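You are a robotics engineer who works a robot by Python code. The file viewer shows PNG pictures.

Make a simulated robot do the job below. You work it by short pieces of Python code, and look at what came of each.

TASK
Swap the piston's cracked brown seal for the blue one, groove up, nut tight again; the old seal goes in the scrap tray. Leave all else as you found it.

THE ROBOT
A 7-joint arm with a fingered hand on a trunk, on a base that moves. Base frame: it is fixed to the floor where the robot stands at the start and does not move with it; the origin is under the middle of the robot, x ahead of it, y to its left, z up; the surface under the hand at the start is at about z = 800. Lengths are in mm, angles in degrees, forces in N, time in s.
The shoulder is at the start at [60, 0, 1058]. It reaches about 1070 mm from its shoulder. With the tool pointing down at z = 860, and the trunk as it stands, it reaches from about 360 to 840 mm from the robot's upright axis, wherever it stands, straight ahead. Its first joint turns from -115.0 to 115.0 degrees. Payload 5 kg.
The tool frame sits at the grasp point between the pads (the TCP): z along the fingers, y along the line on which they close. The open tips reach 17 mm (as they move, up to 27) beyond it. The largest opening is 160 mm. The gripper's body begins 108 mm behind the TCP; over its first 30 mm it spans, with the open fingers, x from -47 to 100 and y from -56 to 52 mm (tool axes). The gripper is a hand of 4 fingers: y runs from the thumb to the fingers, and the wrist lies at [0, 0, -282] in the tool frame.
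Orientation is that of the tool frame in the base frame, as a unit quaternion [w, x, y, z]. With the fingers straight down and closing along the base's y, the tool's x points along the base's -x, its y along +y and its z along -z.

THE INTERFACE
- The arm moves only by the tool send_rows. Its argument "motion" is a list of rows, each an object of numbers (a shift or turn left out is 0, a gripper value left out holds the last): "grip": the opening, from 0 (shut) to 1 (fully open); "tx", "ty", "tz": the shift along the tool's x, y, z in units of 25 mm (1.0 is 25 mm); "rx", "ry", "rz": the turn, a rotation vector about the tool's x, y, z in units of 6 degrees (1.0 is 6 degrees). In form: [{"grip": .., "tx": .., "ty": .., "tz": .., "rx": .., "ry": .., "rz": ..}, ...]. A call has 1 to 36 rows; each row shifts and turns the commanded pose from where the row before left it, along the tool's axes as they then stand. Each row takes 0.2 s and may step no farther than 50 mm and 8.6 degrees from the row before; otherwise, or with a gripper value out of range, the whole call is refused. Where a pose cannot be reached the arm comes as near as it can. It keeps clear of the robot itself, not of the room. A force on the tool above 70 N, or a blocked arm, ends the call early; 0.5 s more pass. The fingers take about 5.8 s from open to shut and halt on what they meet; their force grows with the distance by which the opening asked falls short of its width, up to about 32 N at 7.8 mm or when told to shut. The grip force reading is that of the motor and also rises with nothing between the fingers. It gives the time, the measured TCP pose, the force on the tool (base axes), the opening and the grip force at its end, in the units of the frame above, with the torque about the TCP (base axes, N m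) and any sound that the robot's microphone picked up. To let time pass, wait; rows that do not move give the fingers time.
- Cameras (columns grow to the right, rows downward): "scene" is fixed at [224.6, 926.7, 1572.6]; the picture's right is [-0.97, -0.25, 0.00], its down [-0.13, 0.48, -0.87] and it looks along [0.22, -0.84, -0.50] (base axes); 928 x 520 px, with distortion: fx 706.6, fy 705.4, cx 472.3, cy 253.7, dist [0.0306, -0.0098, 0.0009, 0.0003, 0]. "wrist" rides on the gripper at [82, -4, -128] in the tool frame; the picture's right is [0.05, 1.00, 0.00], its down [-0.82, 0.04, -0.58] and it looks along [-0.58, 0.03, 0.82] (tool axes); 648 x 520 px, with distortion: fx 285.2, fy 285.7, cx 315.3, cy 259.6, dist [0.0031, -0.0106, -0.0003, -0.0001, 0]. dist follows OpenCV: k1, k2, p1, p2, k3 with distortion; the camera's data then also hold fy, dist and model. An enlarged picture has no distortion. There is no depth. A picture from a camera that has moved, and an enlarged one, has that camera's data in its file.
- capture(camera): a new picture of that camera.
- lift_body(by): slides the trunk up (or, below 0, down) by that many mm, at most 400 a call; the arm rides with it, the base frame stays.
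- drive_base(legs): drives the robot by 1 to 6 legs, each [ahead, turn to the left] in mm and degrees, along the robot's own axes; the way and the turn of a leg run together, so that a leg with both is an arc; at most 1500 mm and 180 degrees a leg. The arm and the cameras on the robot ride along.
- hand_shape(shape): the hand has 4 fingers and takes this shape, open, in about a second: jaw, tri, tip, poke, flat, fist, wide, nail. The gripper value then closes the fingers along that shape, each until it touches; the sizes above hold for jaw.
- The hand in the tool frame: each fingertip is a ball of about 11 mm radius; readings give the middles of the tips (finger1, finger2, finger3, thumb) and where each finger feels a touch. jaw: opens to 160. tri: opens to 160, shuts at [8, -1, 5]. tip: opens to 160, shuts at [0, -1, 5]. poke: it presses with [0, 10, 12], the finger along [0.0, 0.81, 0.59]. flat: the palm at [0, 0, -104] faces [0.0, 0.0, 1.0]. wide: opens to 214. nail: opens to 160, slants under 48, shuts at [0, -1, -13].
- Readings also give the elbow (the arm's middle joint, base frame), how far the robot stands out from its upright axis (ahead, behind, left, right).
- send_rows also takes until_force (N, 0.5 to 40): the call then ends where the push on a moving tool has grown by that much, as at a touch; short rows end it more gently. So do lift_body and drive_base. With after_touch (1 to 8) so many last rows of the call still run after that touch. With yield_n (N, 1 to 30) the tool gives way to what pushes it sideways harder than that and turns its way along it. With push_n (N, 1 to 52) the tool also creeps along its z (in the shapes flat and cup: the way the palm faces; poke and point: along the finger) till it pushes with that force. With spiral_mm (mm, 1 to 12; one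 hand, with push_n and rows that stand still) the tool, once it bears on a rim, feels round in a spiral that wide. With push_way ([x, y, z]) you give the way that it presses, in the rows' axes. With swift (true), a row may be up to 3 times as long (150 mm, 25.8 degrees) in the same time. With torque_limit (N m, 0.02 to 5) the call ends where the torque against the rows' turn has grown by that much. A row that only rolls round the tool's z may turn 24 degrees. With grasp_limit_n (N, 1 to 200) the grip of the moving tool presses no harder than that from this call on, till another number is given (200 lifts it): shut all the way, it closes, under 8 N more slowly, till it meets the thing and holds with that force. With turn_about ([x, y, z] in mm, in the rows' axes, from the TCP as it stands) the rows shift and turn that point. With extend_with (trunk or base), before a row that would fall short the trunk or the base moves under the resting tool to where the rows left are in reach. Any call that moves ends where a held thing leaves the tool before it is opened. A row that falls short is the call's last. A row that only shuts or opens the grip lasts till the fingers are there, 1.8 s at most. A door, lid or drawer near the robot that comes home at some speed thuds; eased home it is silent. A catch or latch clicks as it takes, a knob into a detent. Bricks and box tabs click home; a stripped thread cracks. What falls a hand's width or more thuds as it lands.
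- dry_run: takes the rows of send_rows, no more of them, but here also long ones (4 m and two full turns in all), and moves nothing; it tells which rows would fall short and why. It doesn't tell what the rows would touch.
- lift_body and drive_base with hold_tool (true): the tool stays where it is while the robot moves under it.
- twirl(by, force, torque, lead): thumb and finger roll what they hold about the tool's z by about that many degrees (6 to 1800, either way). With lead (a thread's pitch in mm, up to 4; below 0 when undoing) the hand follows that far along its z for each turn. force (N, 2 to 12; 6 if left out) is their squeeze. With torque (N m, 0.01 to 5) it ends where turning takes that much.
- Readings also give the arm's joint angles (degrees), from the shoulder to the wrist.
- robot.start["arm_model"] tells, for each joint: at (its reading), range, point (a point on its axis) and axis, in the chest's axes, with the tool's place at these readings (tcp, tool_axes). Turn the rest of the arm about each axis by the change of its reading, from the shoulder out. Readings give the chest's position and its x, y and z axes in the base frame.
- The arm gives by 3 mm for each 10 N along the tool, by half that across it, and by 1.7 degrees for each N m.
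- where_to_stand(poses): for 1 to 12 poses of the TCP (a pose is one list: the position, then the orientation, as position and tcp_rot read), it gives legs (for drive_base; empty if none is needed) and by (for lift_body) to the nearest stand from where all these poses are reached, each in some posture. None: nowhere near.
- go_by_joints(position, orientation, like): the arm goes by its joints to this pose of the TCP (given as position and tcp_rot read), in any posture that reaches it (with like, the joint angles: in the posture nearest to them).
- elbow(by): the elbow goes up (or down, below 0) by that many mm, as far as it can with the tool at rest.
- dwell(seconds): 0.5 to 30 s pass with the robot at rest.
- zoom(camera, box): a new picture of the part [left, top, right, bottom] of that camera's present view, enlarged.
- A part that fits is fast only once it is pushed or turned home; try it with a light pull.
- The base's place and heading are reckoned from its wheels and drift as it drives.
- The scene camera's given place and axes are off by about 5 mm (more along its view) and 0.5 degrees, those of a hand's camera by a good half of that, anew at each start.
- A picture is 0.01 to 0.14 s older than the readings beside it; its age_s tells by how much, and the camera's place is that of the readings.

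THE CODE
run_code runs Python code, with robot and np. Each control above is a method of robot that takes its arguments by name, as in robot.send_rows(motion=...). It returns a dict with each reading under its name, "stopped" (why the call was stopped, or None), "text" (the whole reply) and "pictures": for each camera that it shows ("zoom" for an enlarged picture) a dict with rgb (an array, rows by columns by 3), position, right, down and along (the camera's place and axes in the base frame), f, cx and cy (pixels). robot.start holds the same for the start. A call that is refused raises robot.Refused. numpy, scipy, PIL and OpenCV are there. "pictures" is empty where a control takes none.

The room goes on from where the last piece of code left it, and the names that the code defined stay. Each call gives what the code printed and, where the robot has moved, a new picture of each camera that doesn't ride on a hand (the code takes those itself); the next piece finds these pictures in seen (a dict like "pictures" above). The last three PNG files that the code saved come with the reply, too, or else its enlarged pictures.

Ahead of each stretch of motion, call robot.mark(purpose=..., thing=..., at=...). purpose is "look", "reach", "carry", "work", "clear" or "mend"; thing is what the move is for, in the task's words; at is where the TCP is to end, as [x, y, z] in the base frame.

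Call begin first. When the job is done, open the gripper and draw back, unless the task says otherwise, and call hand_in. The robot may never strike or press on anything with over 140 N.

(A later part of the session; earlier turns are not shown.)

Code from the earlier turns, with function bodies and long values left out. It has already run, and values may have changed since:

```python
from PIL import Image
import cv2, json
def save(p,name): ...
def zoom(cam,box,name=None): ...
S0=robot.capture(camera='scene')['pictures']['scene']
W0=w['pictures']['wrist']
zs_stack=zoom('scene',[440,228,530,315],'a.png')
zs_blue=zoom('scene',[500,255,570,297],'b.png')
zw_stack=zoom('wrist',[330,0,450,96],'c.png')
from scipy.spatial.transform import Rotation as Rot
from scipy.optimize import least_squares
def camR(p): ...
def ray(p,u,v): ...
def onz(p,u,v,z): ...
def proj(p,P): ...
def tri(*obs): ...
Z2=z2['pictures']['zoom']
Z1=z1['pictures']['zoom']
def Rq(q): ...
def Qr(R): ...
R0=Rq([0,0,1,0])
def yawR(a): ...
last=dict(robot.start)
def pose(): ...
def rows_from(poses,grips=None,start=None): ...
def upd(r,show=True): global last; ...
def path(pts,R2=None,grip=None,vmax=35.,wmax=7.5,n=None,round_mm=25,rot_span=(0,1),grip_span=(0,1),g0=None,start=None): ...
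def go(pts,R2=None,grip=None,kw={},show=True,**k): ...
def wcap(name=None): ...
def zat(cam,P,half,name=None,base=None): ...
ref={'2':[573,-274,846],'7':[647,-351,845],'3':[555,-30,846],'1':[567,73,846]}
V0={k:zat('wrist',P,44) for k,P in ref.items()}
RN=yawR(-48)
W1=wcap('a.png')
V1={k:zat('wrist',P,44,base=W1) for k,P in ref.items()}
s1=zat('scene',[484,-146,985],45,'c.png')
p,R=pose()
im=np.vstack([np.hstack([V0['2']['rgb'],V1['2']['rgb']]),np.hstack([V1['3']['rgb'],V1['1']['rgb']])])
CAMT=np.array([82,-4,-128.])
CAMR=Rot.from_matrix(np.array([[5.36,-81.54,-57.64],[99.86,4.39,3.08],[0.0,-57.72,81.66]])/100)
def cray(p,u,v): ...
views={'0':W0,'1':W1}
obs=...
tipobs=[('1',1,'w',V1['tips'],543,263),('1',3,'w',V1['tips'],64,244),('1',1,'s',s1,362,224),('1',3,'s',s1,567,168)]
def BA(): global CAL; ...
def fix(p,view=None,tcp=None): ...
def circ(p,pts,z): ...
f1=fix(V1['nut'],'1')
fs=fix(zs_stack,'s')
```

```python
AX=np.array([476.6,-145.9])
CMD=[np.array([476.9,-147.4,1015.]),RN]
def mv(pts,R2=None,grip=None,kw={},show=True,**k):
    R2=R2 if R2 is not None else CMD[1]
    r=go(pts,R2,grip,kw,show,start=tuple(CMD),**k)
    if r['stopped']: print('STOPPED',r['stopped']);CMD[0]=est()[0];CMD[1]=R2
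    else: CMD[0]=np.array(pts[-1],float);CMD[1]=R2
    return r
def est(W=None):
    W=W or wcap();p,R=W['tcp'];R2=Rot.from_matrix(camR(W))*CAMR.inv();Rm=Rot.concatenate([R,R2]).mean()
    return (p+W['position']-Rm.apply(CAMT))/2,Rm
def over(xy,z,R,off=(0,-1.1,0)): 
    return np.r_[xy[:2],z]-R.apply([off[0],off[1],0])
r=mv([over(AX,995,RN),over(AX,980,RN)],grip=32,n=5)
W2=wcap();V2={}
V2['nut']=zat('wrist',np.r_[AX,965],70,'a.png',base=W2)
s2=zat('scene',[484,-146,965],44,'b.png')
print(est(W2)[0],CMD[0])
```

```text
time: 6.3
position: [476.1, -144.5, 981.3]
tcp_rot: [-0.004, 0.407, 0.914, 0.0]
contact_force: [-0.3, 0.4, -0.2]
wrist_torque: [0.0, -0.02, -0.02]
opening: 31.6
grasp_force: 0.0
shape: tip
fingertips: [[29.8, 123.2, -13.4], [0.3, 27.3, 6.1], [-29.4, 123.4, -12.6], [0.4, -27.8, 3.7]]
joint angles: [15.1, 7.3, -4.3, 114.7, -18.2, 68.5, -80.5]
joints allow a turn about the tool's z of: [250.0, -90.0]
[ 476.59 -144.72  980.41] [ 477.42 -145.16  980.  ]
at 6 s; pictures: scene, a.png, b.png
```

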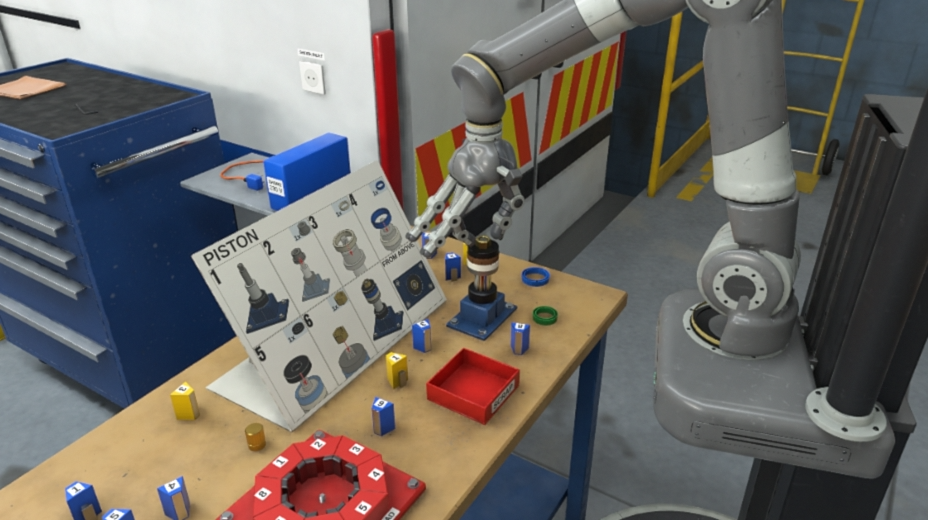

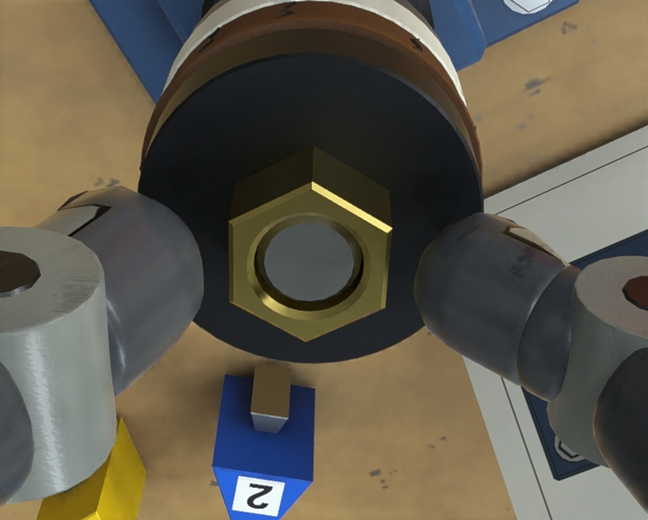

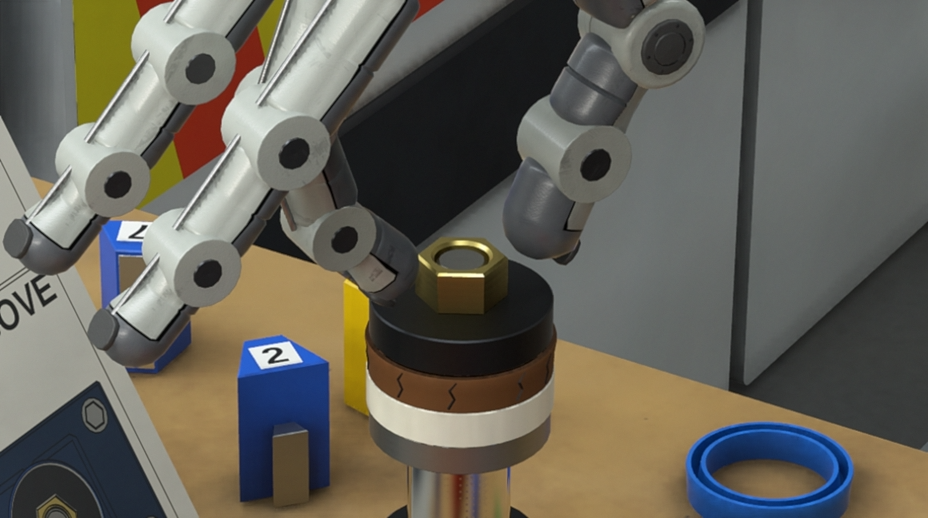

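```python
def touch(dist,step=1.2,force=2.,back=0,show=True):
    n=int(np.ceil(dist/step));rows=[dict(tz=dist/n/25)]*n;kw={}
    if back: rows=rows+[dict(tz=-back/25)];kw['after_touch']=1
    r=upd(robot.send_rows(motion=rows,until_force=force,**kw),show)
    e=est()[0]
    if r['stopped']: CMD[0]=np.r_[CMD[0][:2],e[2]]
    else: CMD[0]=CMD[0]+CMD[1].apply([0,0,dist-back])
    print('stopped:',r['stopped'],'est',e);return r
r=touch(12,1.2,2.,back=1.0)
W3=wcap()
zat('wrist',np.r_[AX,965],70,'a.png',base=W3)
s3=zat('scene',[484,-146,965],44,'b.png')
```

```text
time: 8.9
position: [476.7, -144.5, 975.5]
tcp_rot: [-0.003, 0.407, 0.914, 0.001]
contact_force: [0.5, -0.4, 0.5]
wrist_torque: [0.02, 0.0, 0.01]
opening: 29.8
grasp_force: 0.0
shape: tip
fingertips: [[29.8, 123.2, -13.4], [0.0, 25.3, 7.7], [-29.4, 123.4, -12.6], [0.4, -27.8, 3.7]]
touch: [-, [-4.5, 25.7, 19.1], -, -]
joint angles: [15.1, 7.7, -4.3, 115.0, -17.9, 67.7, -80.2]
joints allow a turn about the tool's z of: [260.0, -90.0]
a touch in row 7; it went on from row 11
stopped: None est [ 477.28 -145.04  975.63]
at 9 s; pictures: scene, a.png, b.png
```

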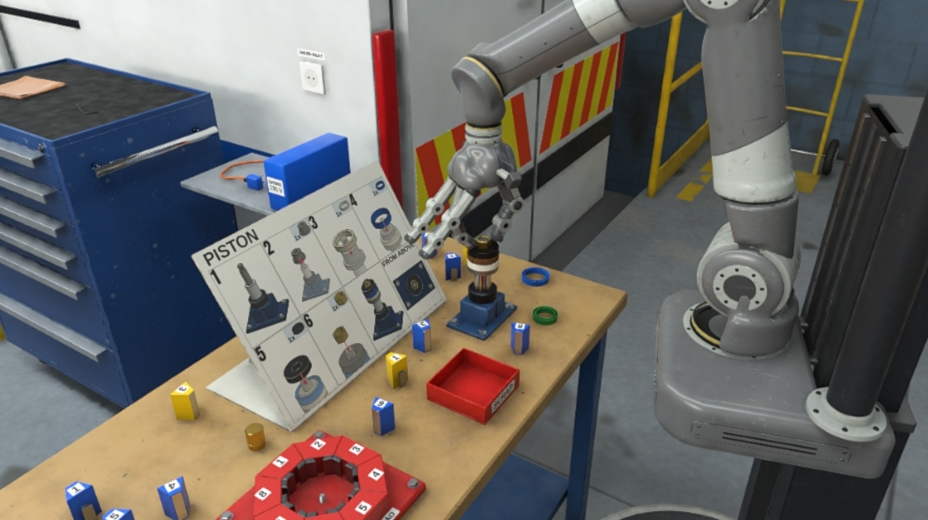

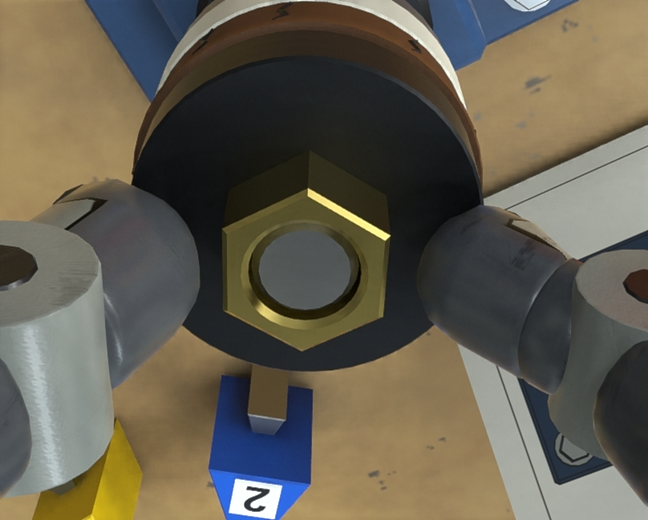

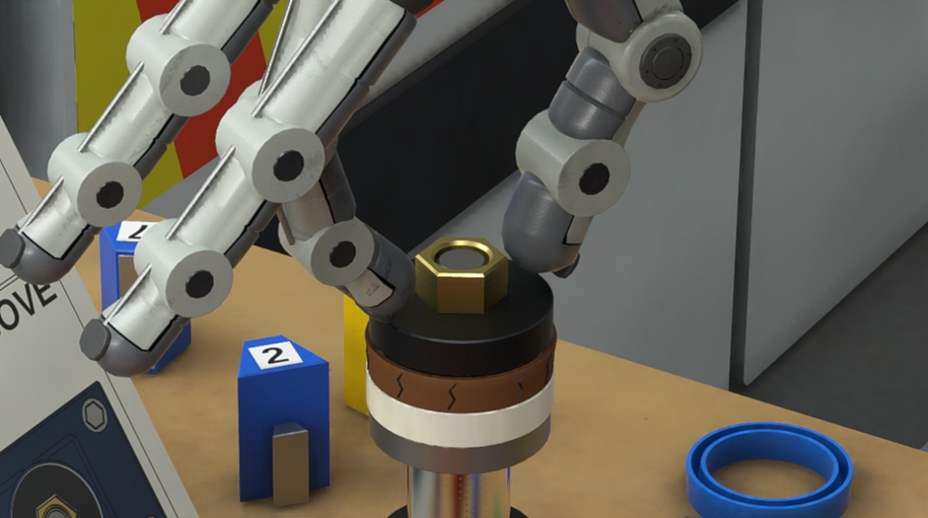

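```python
def touch(dist,step=1.2,force=2.,back=0,show=True):
    n=int(np.ceil(dist/step));d=CMD[1].inv().apply([0,0,-1.])/25
    row=lambda s:dict(tx=float(d[0]*s),ty=float(d[1]*s),tz=float(d[2]*s))
    rows=[row(dist/n)]*n;kw={}
    if back: rows=rows+[row(-back)];kw['after_touch']=1
    r=upd(robot.send_rows(motion=rows,until_force=force,**kw),show)
    e=est()[0];r['hit']=bool(r['stopped']) or 'a touch in row' in r['text']
    if r['hit']: CMD[0]=np.r_[CMD[0][:2],e[2]]
    else: CMD[0]=CMD[0]-[0,0,dist-back]
    print('stopped:',r['stopped'],r['hit'],'est',e);return r
CMD[0]=np.array([477.3,-145.1,975.5])
def tiltR(yaw,t=-3.): return yawR(yaw)*Rot.from_euler('x',t,degrees=True)
RT=tiltR(-48)
def at_pinch(P,R,off=(0,-0.8,5)): return np.array(P,float)-R.apply(off)
mv([at_pinch(np.r_[AX,969.2],RT)],RT,n=2,show=False)
upd(robot.send_rows(motion=[dict(grip=0.)]))
W4=wcap();zat('wrist',np.r_[AX,965],70,'a.png',base=W4)
s4=zat('scene',[484,-146,965],44,'b.png')
```

```text
time: 11.1
position: [476.0, -144.8, 974.5]
tcp_rot: [0.008, 0.405, 0.914, 0.018]
contact_force: [-0.7, 0.2, 0.5]
mean force: [-0.14, -0.11, 0.47]
wrist_torque: [-0.29, 0.35, -0.01]
opening: 19.8
grasp_force: 32.2
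shape: tip
fingertips: [[30.1, 106.7, -1.4], [0.6, 19.8, 5.8], [-30.3, 107.7, -1.0], [-0.4, -24.3, 4.2]]
touch: [-, [-0.3, 13.4, 5.9], -, [2.5, -25.8, 19.1]]
joint angles: [16.3, 6.8, -4.6, 116.3, -14.6, 65.5, -82.5]
joints allow a turn about the tool's z of: [260.0, -90.0]
at 11 s; pictures: scene, a.png, b.png
```

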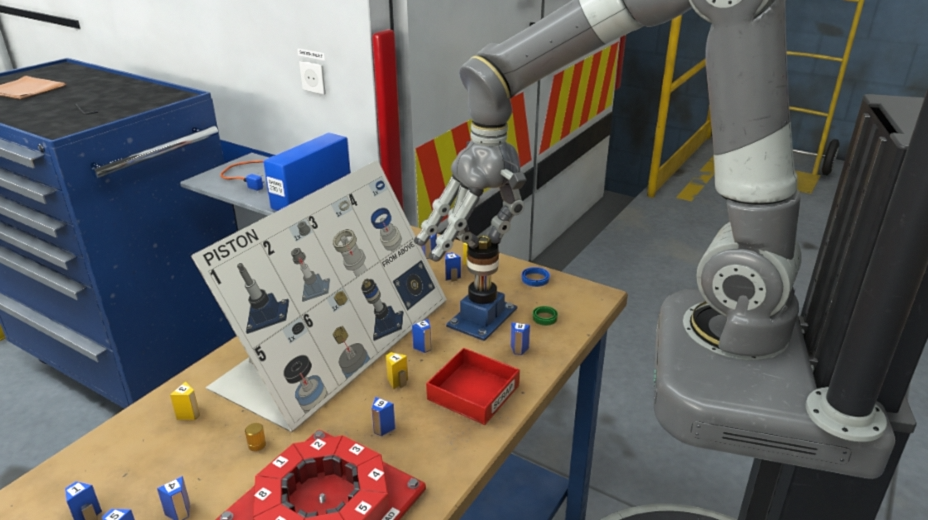

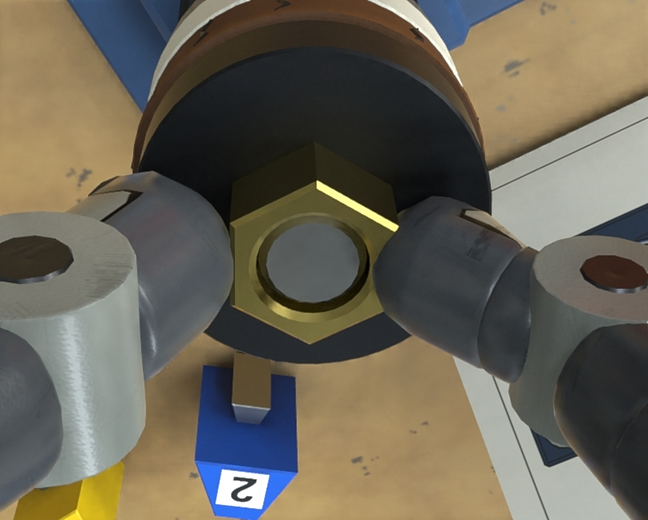

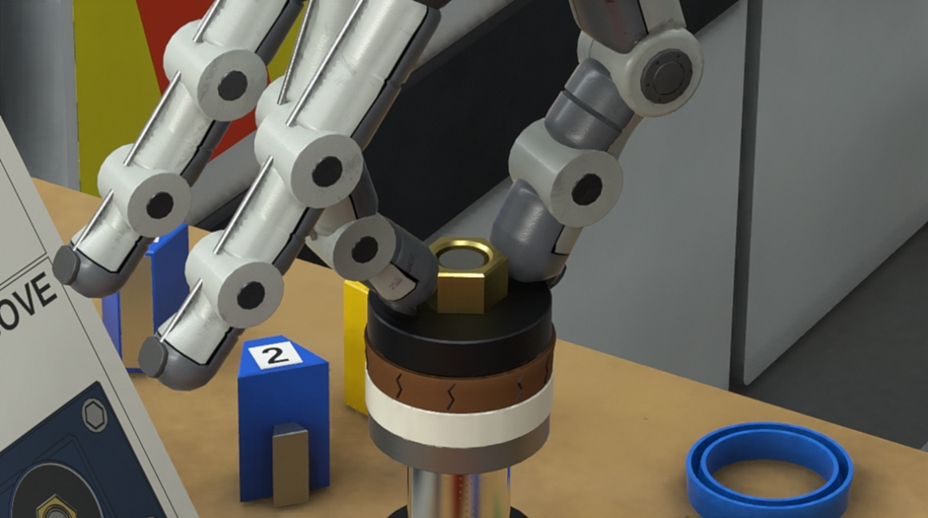

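```python
robot.mark(purpose='work',thing='nut',at=[477,-145,990])
for yaw,t,z in [(-44,-1.5,969.8),(-39,-1,970),(-33,-0.5,970.2)]:
    R=tiltR(yaw,t);r=mv([at_pinch(np.r_[AX,z],R,(0,-1.2,5))],R,n=2,show=False)
    print(yaw,r['wrist_torque'],r['contact_force'],r['fingertips'][1],r['fingertips'][3],r.get('touch'),r['grasp_force'],r.get('sound'))
W5=wcap();zat('wrist',np.r_[AX,965],70,'a.png',base=W5)
s5=zat('scene',[484,-146,965],44,'b.png')
```

```text
-44 [-0.17, 0.26, -0.2] [-3.0, 0.1, 0.2] [-0.2, 19.2, 5.0] [-0.4, -24.3, 4.2] [None, [0.0, 11.9, 5.8], None, [-1.2, -25.7, 17.5]] 32.4 None
-39 [-0.04, 0.14, -0.24] [-0.8, -1.0, -2.2] [-0.2, 19.2, 5.0] [-0.4, -24.3, 4.2] [None, [0.6, 10.8, 5.6], None, [-4.3, -26.1, 18.7]] 31.7 None
-33 [-0.03, 0.1, -0.17] [0.2, -0.9, -3.7] [-0.2, 19.2, 5.0] [-0.4, -24.3, 4.2] [None, [-0.1, 12.1, 6.3], None, [-4.1, -26.6, 18.9]] 31.6 None
at 14 s; pictures: scene, a.png, b.png
```

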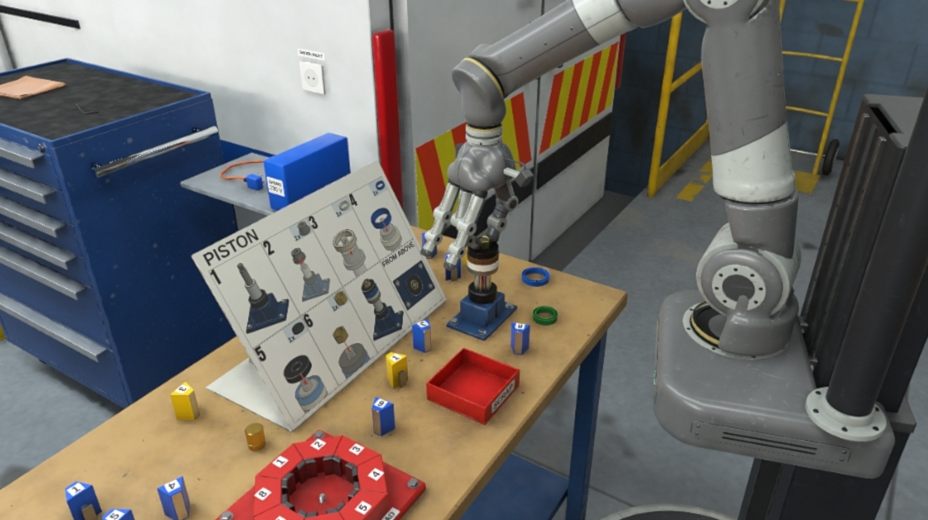

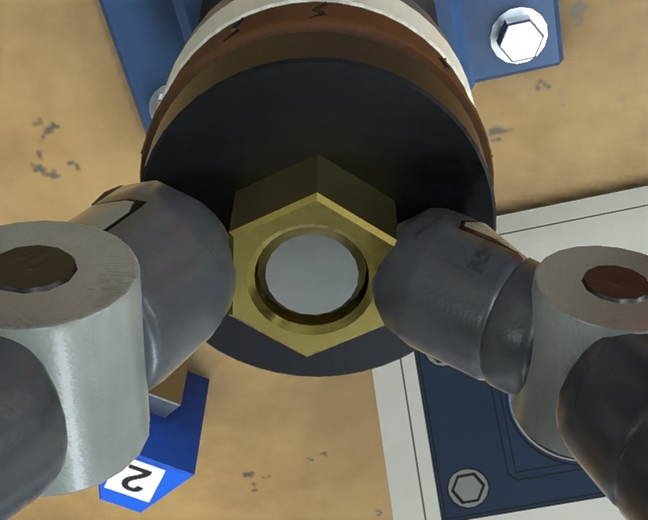

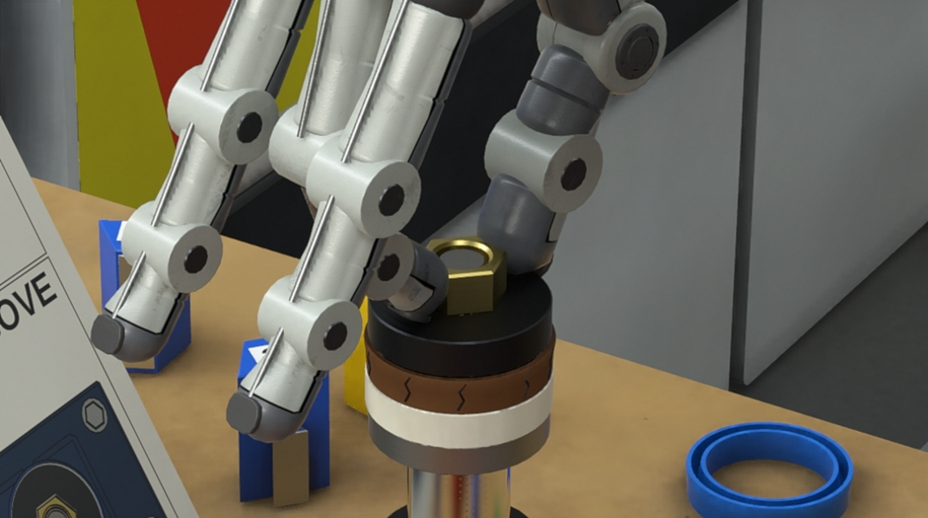

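```python
print(est()[0],CMD[0])
r=upd(robot.twirl(by=-360,force=8,lead=-2))
W6=wcap();z6=zat('wrist',np.r_[AX,965],70,'a.png',base=W6)
s6=zat('scene',[484,-146,965],44,'b.png');print(est(W6)[0])
```

```text
[ 478.5  -145.5   974.16] [ 477.23 -144.93  975.21]
time: 42.3
position: [476.1, -144.6, 977.4]
tcp_rot: [-0.001, 0.287, 0.958, -0.001]
contact_force: [0.3, -0.1, -0.3]
mean force: [-0.2, -0.24, 0.06]
wrist_torque: [0.01, 0.0, 0.03]
opening: 26.4
grasp_force: 0.0
shape: tip
fingertips: [[30.2, 120.6, -12.5], [0.9, 24.4, 7.4], [-29.5, 121.5, -11.0], [0.5, -27.0, 3.7]]
joint angles: [16.0, 7.5, -3.5, 115.1, -17.9, 67.5, -94.8]
fingers rolled: -360.0
strokes: 3
[ 476.7  -145.61  977.83]
at 42 s; pictures: scene, a.png, b.png
```

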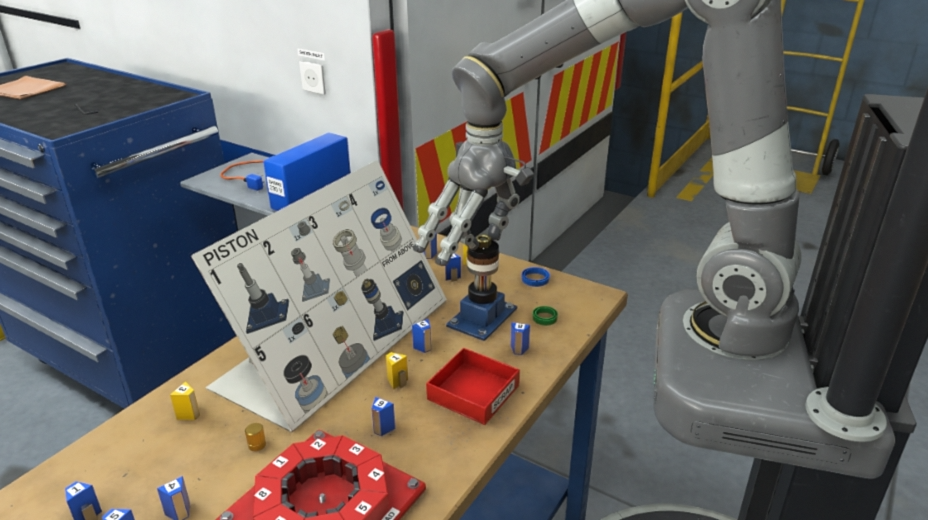

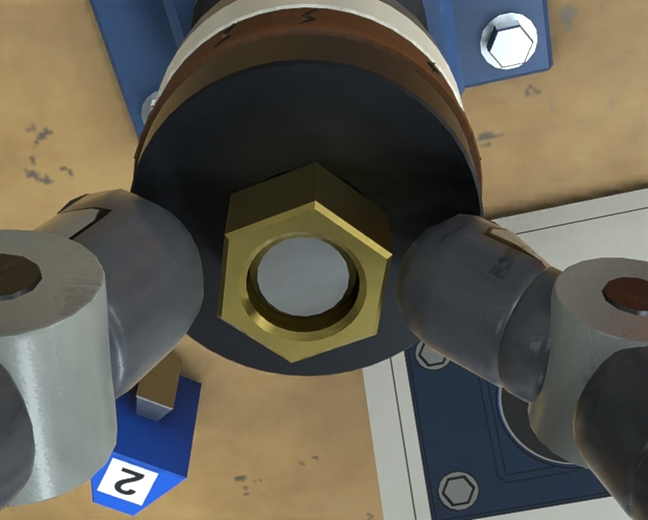

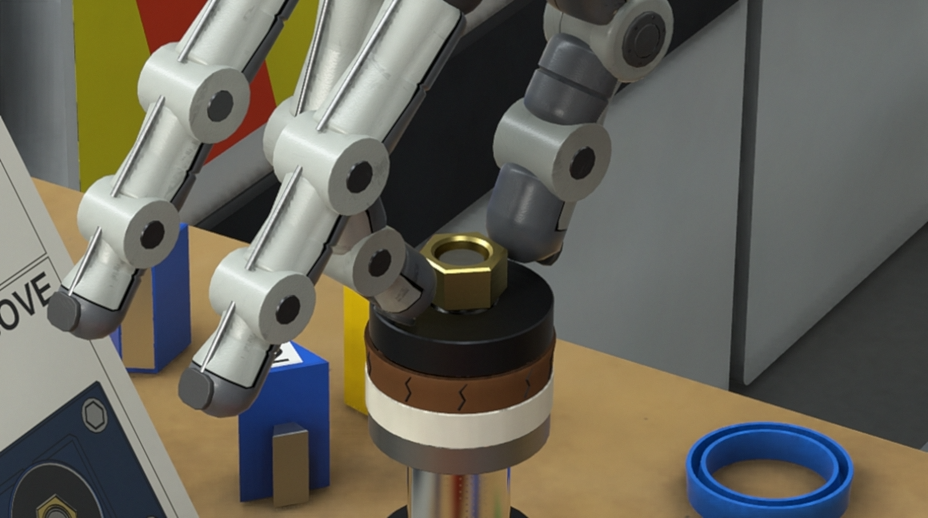

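```python
def crop(p,box,k=5): 
    a=p['rgb'][box[1]:box[3],box[0]:box[2]];return cv2.resize(a,None,fx=k,fy=k,interpolation=cv2.INTER_CUBIC)
Image.fromarray(np.hstack([crop(s,(405,220,525,330)) for s in (s3,s6)])).save('a.png');print(s3['cx'],s3['cy'],s6['cx'],s6['cy'],s6['f'])
```

```text
397.4 344.1 397.4 344.1 4154.7
at 42 s; pictures: a.png
```

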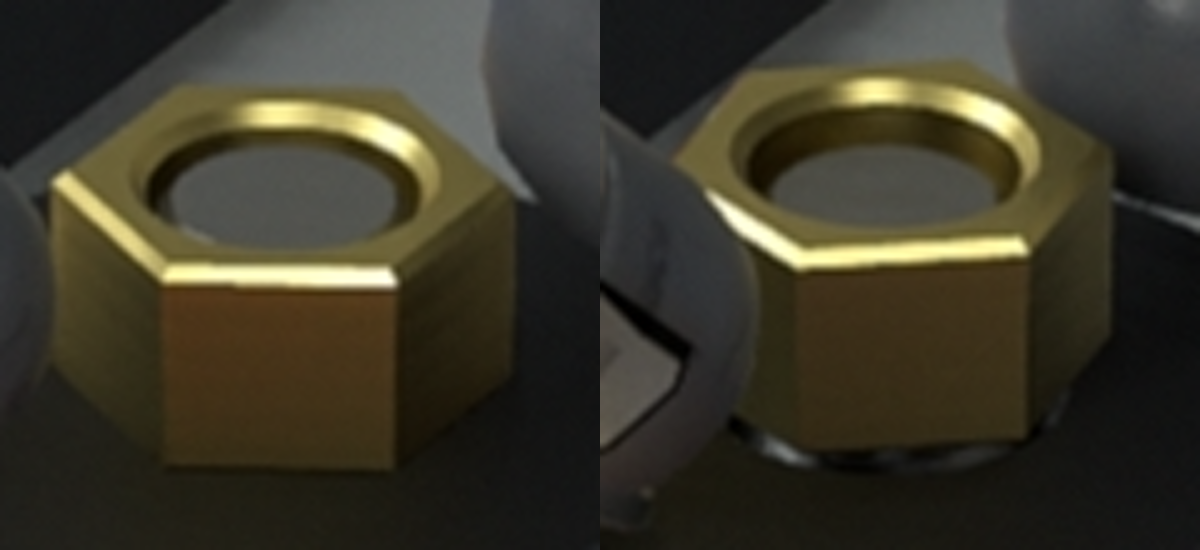

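```python
r=upd(robot.twirl(by=-1800,force=8,lead=-1.3))
W7=wcap();z7=zat('wrist',np.r_[AX,970],70,'a.png',base=W7)
s7=zat('scene',[484,-146,965],44,'b.png');print(est(W7)[0])
```

```text
time: 107.0
position: [477.3, -145.0, 980.4]
tcp_rot: [-0.001, -0.231, 0.973, 0.007]
contact_force: [0.5, -0.5, 0.1]
mean force: [-0.02, 0.04, -0.18]
wrist_torque: [0.01, 0.0, 0.02]
opening: 29.3
grasp_force: 0.1
shape: tip
fingertips: [[29.8, 118.9, -10.7], [-0.3, 25.2, 5.8], [-29.6, 118.0, -8.7], [0.5, -27.0, 3.7]]
joint angles: [19.7, 7.7, 0.2, 114.3, -18.3, 68.8, -155.4]
fingers rolled: -960.0
strokes: 6
[ 478.1  -145.09  979.87]
at 107 s; pictures: scene, a.png, b.png
```

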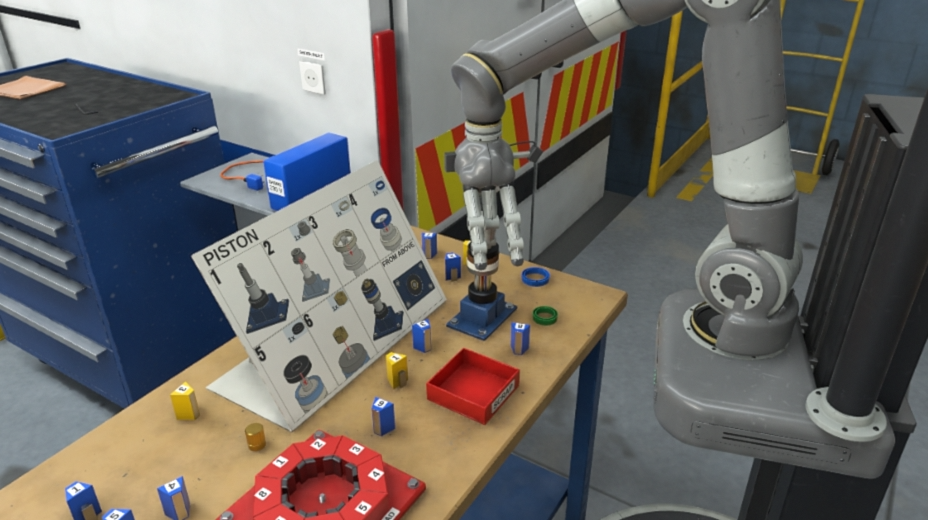

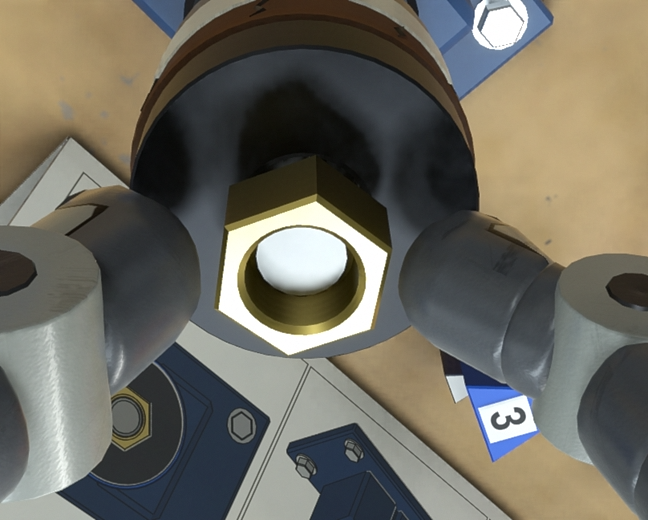

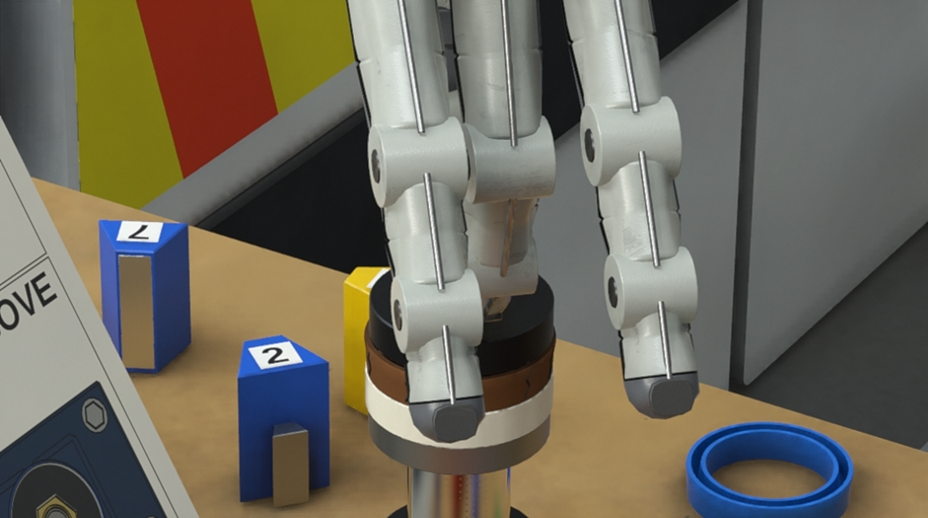

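```python
print(r['text']);print(r['stopped'])
def hexfit(p,pts,z0=975,rad=None):
    def res(x):
        out=[]
        for (u,v) in pts:
            P=onz(p,u,v,x[2])[:2]-x[:2];a=np.degrees(np.arctan2(P[1],P[0]));k=np.round((a-x[3])/60);aa=np.radians(x[3]+60*k)
            out+=list(P-rad*np.array([np.cos(aa),np.sin(aa)]))
        return out
    P=np.array([onz(p,u,v,z0)[:2] for u,v in pts]);c=P.mean(0);d=P[0]-c
    s=least_squares(res,[*c,z0,np.degrees(np.arctan2(d[1],d[0]))]);return s.x,np.std(s.fun)
f7=fix(z7,tcp=est(W7));f6=fix(z6,tcp=est(W6));f2=fix(V2['nut'],tcp=est(W2))
print('washer',circ(f7,[(131,188),(478,205),(310,47),(310,358),(200,328),(412,325)],956),circ(f6,[(132,190),(483,212),(310,61),(310,375),(192,328),(415,340)],956),circ(f2,[(139,192),(483,210),(313,54),(310,362),(200,326),(420,328)],956))
for z in (974,975,976,977,978): print(z,circ(f7,[(238,280),(366,280),(303,225),(300,335)],z))
for z in (971,972,973): print(z,circ(f6,[(242,281),(370,281),(306,220),(305,342)],z))
for z in (969,970,971): print(z,circ(f2,[(247,263),(371,263),(310,203),(308,321)],z))
```

```text
time: 107.0
position: [477.3, -145.0, 980.4]
tcp_rot: [-0.001, -0.231, 0.973, 0.007]
contact_force: [0.5, -0.5, 0.1]
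mean force: [-0.02, 0.04, -0.18]
wrist_torque: [0.01, 0.0, 0.02]
opening: 29.3
grasp_force: 0.1
shape: tip
fingertips: [[29.8, 118.9, -10.7], [-0.3, 25.2, 5.8], [-29.6, 118.0, -8.7], [0.5, -27.0, 3.7]]
joint angles: [19.7, 7.7, 0.2, 114.3, -18.3, 68.8, -155.4]
elbow: [146.5, -30.4, 1436.1]
trunk travel left (down, up): [-667.0, 323.0]
robot x, y, heading: [-1.5, 0.7, 0.4]
stands out: [546.0, 302.0, 345.0, 345.0]
chest position: [0.2, 0.2, 1057.8]
chest axes: [[1.0, 0.0, -0.0001], [0.0, 1.0, 0.0], [0.0001, 0.0, 1.0]]
fingers rolled: -960.0
strokes: 6
None
washer (array([ 478.48, -144.67,   28.2 ]), 0.05) (array([ 477.53, -145.98,   28.17]), 0.42) (array([ 476.9 , -146.04,   28.06]), 0.06)
974 (array([ 479.8 , -144.45,    9.59]), 0.02)
975 (array([ 479.27, -144.75,    9.52]), 0.02)
976 (array([ 478.74, -145.05,    9.45]), 0.02)
977 (array([ 478.2 , -145.35,    9.38]), 0.02)
978 (array([ 477.67, -145.65,    9.31]), 0.02)
971 (array([ 478.14, -146.55,   10.14]), 0.52)
972 (array([ 477.63, -146.23,   10.06]), 0.52)
973 (array([ 477.12, -145.91,    9.99]), 0.52)
969 (array([ 477.15, -146.36,    9.98]), 0.44)
970 (array([ 476.76, -145.94,    9.91]), 0.44)
971 (array([ 476.37, -145.52,    9.84]), 0.44)
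at 107 s; pictures: none, as the robot has not moved
```

```python
r=upd(robot.twirl(by=-1800,force=8,lead=-1.7));print(r['stopped'])
W8=wcap();z8=zat('wrist',np.r_[AX,975],70,'a.png',base=W8)
s8=zat('scene',[484,-146,965],44,'b.png');print(est(W8)[0])
```

```text
time: 121.7
position: [476.8, -144.0, 986.2]
tcp_rot: [-0.003, -0.235, 0.972, 0.007]
contact_force: [0.0, -0.2, 0.0]
wrist_torque: [0.0, 0.0, -0.04]
opening: 19.3
grasp_force: 8.1
shape: tip
fingertips: [[29.9, 94.8, 4.1], [-0.1, 19.4, 5.8], [-29.8, 97.6, 4.0], [-0.3, -23.1, 3.5]]
touch: [-, [0.2, 11.8, 6.5], -, [-1.0, -12.7, 4.4]]
joint angles: [19.7, 7.2, 0.2, 114.1, -18.7, 69.7, -156.0]
fingers rolled: -180.0
strokes: 2
stopped: it has come off its thread and is still held
it has come off its thread and is still held
[ 477.27 -144.46  984.92]
at 122 s; pictures: scene, a.png, b.png
```

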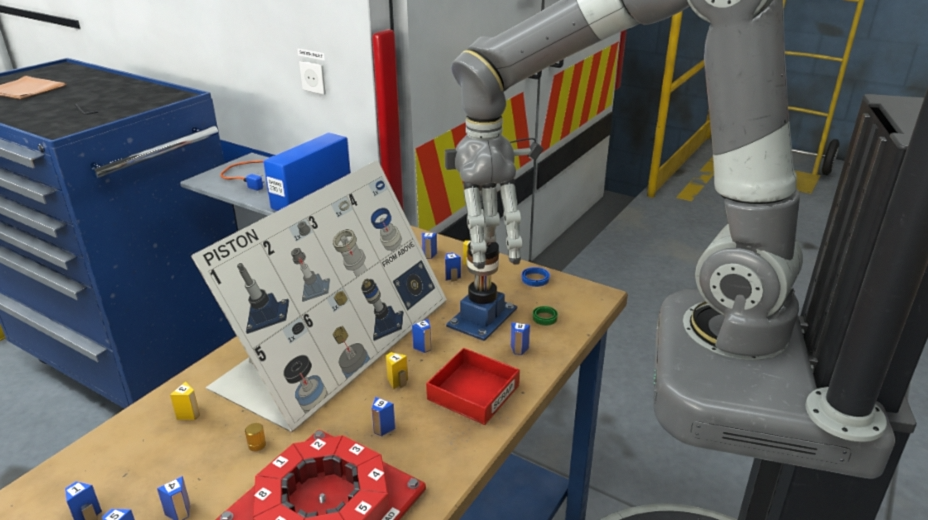

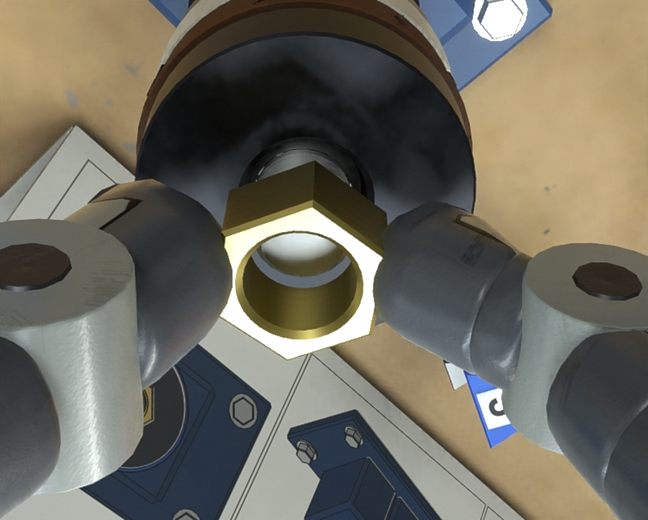

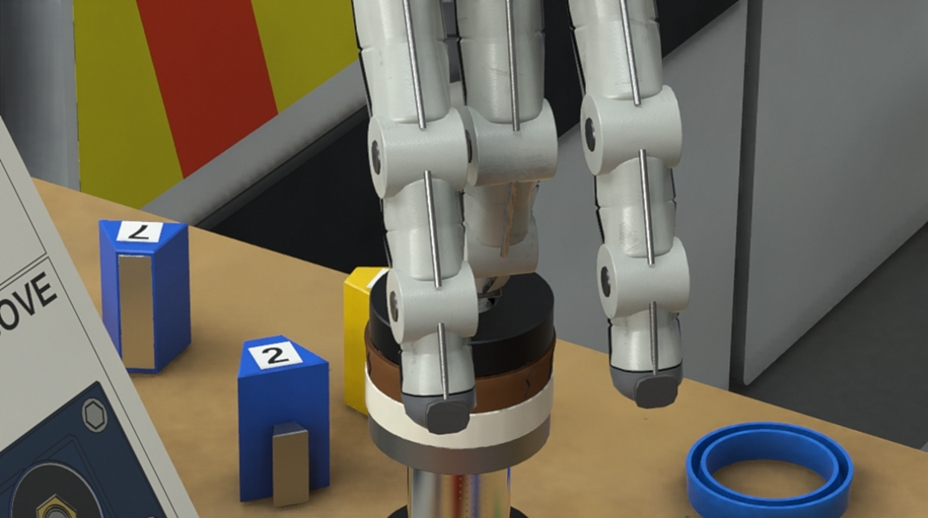

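```python
FS=fix(S0,'s');FZ1=fix(Z1,'s');FZ2=fix(Z2,'s');FW0=fix(W0,'0');FW1=fix(W1,'1')
print('green',tri((FZ2,620,338),(FW1,211,80)))
print('8b',onz(FZ2,534,383,853));print('9y',onz(FW0,219,87,853));print('8y',onz(FW0,265,218,853))
tray=np.array([onz(FZ1,*q,833) for q in [(720,354),(820,392),(757,460),(654,417)]]);print('tray',tray,tray.mean(0))
print(tri((FZ1,720,354),(FW0,485,36)),tri((FZ1,654,417),(FW0,566,74)))
print('table corners',onz(FW1,27,73,800),onz(FW1,289,363,800),onz(FZ2,900,266,800),onz(FS,455,512,800))
print('plate',[onz(FZ2,*q,806) for q in [(279,379),(409,429),(523,317)]])
xs=np.arange(720,180,-0.8);ys=np.arange(200,-480,-0.8);G=np.array([[x,y,800] for x in xs for y in ys])
uv=proj(FS,G).reshape(len(xs),len(ys),2).astype(np.float32);im=cv2.remap(S0['rgb'],uv[...,0],uv[...,1],cv2.INTER_LINEAR)
uv=proj(FW1,G).reshape(len(xs),len(ys),2).astype(np.float32);im2=cv2.remap(W1['rgb'],uv[...,0],uv[...,1],cv2.INTER_LINEAR)
im=np.where(im2.sum(2,keepdims=True)>0,im2,im).copy()
def mp(x,y): return int((200-y)/.8),int((720-x)/.8)
for x in range(200,720,100): cv2.line(im,mp(x,200),mp(x,-480),(255,255,255),1);cv2.putText(im,str(x),mp(x,195),0,.5,(0,0,0),1)
for y in range(-400,200,100): cv2.line(im,mp(720,y),mp(180,y),(255,255,255),1);cv2.putText(im,str(y),mp(185,y),0,.5,(0,0,0),1)
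MAP=im;Image.fromarray(im).save('a.png')
```

```text
green (array([ 360.99, -173.58,  812.9 ]), [0.07, 0.07])
8b [389.21 -65.41 853.  ]
9y [ 544.87 -331.31  853.  ]
8y [ 718.31 -284.18  853.  ]
tray [[474.58  -5.57 833.  ]
 [371.3   25.86 833.  ]
 [405.95 128.62 833.  ]
 [507.88  97.65 833.  ]] [439.93  61.64 833.  ]
(array([476.85, -14.93, 825.59]), [0.24, 0.24]) (array([507.46,  98.46, 833.73]), [0.13, 0.13])
table corners [ 219.51 -304.69  800.  ] [ 733.85 -471.43  800.  ] [ 217.33 -306.48  800.  ] [404.89 301.08 800.  ]
plate [array([533.21, -98.71, 806.  ]), array([455.23, -73.24, 806.  ]), array([ 417.93, -190.11,  806.  ])]
at 122 s; pictures: a.png
```

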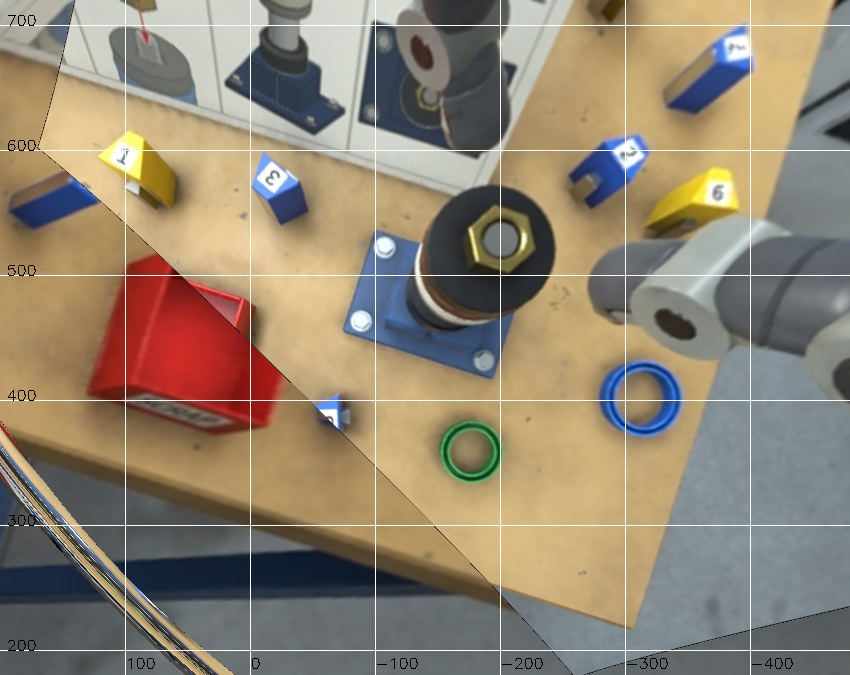

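```python
from matplotlib.path import Path as MP
```

```text
Traceback (most recent call last):
  File "code21", line 2, in <module>
    from matplotlib.path import Path as MP
ModuleNotFoundError: No module named 'matplotlib'
at 122 s; pictures: none, as the robot has not moved
```

```python
discs={'green':(361,-173.6,25),'blue':(402.2,-305.4,29),'8b':(389,-65,22),'9y':(545,-331,22),'2b':(571,-270,24),'3b':(555,-29,24),'1y':(569,72,24)}
plate=np.array([[533.2,-98.7],[455.2,-73.2],[417.9,-190.1],[496,-215.6]],np.float32)
trayP=np.array([[474.6,-5.6],[371.3,25.9],[406,128.6],[507.9,97.7]],np.float32)
cardP=np.array([[556,-182],[690,225],[830,180],[705,-232]],np.float32)
table=np.array([[218,-305],[734,-471],[920,135],[405,301]],np.float32)
def clr(q):
    d=[np.hypot(q[0]-x,q[1]-y)-r for x,y,r in discs.values()]
    d+=[-cv2.pointPolygonTest(P,(float(q[0]),float(q[1])),True) for P in (plate,trayP,cardP)];return min(d)
for yaw in range(20,-131,-10):
    R=yawR(yaw);off=R.apply([[0,0,0],[0,-32,0],[0,32,0],[30,95,0],[-30,95,0],[30,110,0],[-30,110,0],[30,124,0],[-30,124,0]])[:,:2];best=[]
    for x in range(250,560,5):
        for y in range(-380,0,5):
            if np.hypot(x,y)<372 or cv2.pointPolygonTest(table,(x,y),True)<38 or np.hypot(x-AX[0],y-AX[1])<115: continue
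            best.append((min(clr(o+[x,y]) for o in off)-12,x,y))
    print(yaw,np.array(max(best)))
```

```text
20 [  58.55  270.   -280.  ]
10 [  41.33  270.   -280.  ]
0 [  24.33  270.   -275.  ]
-10 [  10.99  305.   -215.  ]
-20 [   3.55  310.   -210.  ]
-30 [   1.36  495.   -300.  ]
-40 [   3.3  345.  -305. ]
-50 [   4.74  555.   -370.  ]
-60 [   6.26  555.   -370.  ]
-70 [   6.26  555.   -370.  ]
-80 [   6.26  555.   -370.  ]
-90 [   6.88  355.   -260.  ]
-100 [  10.86  385.   -250.  ]
-110 [  16.31  390.   -240.  ]
-120 [  13.86  480.   -345.  ]
-130 [  19.15  485.   -350.  ]
at 122 s; pictures: none, as the robot has not moved
```

```python
e,Re=est(W8);print(e,(Re*R0.inv()).as_euler('zyx',degrees=True))
CMD[0]=np.array([477.3,-144.7,985.0]);CMD[1]=tiltR(-33,-0.5)*Rot.from_euler('z',-60,degrees=True)
print((CMD[1]*R0.inv()).as_euler('zyx',degrees=True))
NUTXY=np.array([283,-272.]);RNT=yawR(9)
off=RNT.apply([[0,0,0],[0,-32,0],[0,32,0],[30,95,0],[-30,95,0],[30,110,0],[-30,110,0],[30,124,0],[-30,124,0]])[:,:2];print([round(clr(o+NUTXY)-12) for o in off])
pts=[[477.3,-144.7,1025],[*NUTXY,985],[*NUTXY,826]]
rows=path(pts,RNT,start=tuple(CMD),round_mm=60);print(len(rows));print(robot.dry_run(motion=rows)['text'])
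def intool(p): return fix(p,tcp=(np.zeros(3),Rot.identity()))
t8=intool(z8)
for z in (1,2,3,4): print(z,circ(t8,[(235,286),(364,286),(302,231),(298,340)],z))
```

```text
[ 477.27 -144.46  984.92] [27.04  0.48  0.73]
[27.   -0.27  0.42]
[83, 73, 70, 86, 26, 88, 30, 91, 37]
16
every row is in reach
fingertips at the last pose, as now bent (base frame): [[236.0, -182.0, 825.0], [277.0, -252.0, 822.0], [295.0, -170.0, 824.0], [284.0, -294.0, 824.0]]
1 (array([-0.94, -1.3 ,  9.34]), 0.02)
2 (array([-1.56, -1.29,  9.41]), 0.02)
3 (array([-2.19, -1.29,  9.48]), 0.02)
4 (array([-2.81, -1.28,  9.55]), 0.02)
at 122 s; pictures: scene
```

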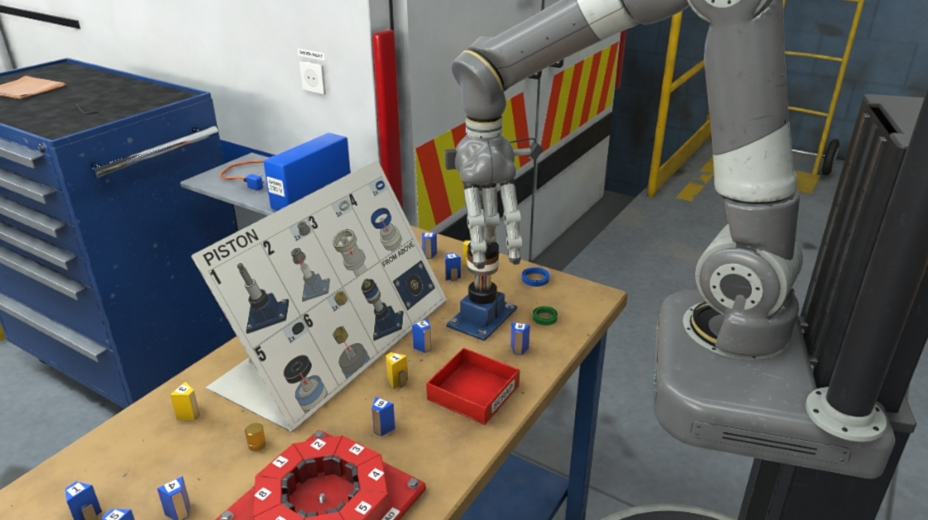

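```python
robot.mark(purpose='carry',thing='nut',at=[*NUTXY,819])
r=mv(pts,RNT,round_mm=60,n=19)
W9=wcap('c.png');z9=zat('wrist',CMD[0]-[0,0,8],70,'a.png',base=W9)
if r['grasp_force']>4 and not r['stopped']:
    r=touch(12,1.2,2.)
    W10=wcap();z10=zat('wrist',CMD[0]-[0,0,8],70,'a.png',base=W10)
    s10=zat('scene',np.r_[NUTXY+[8,0],815],44,'b.png')
```

```text
time: 125.7
position: [281.0, -272.1, 828.3]
tcp_rot: [-0.008, -0.08, 0.997, 0.006]
contact_force: [-1.3, 0.0, -0.3]
wrist_torque: [-0.01, 0.01, -0.03]
opening: 18.8
grasp_force: 32.3
shape: tip
fingertips: [[29.9, 94.8, 4.1], [0.0, 18.5, 5.5], [-29.3, 95.0, 4.5], [-0.1, -21.2, 2.6]]
touch: [-, [-0.1, 12.0, 5.7], -, [-0.2, -11.5, 3.7]]
joint angles: [35.2, 12.7, -16.2, 137.1, -3.7, 36.9, -164.7]
joints allow a turn about the tool's z of: [360.0, -10.0]
time: 128.2
position: [281.5, -271.4, 819.0]
tcp_rot: [-0.008, -0.08, 0.997, 0.005]
contact_force: [-0.2, 0.1, 0.0]
wrist_torque: [-0.03, 0.03, -0.01]
opening: 18.9
grasp_force: 31.8
shape: tip
fingertips: [[29.9, 94.8, 4.1], [0.0, 18.5, 5.5], [-29.3, 95.0, 4.5], [-0.1, -21.2, 2.6]]
touch: [-, [-0.3, 12.3, 6.3], -, [0.7, -11.5, 4.2]]
joint angles: [35.7, 14.1, -15.7, 137.5, -2.3, 34.8, -164.8]
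joints allow a turn about the tool's z of: [360.0, -10.0]
stopped in row 10: the force on the tool changed by as much as was asked; the commanded pose now lies on the row's line, as far along as the tool got
stopped: stopped in row 10: the force on the tool changed by as much as was asked; the commanded pose now lies on the row's line, as far along as the tool got True est [ 280.95 -271.69  818.29]
at 128 s; pictures: scene, c.png, a.png, b.png
```

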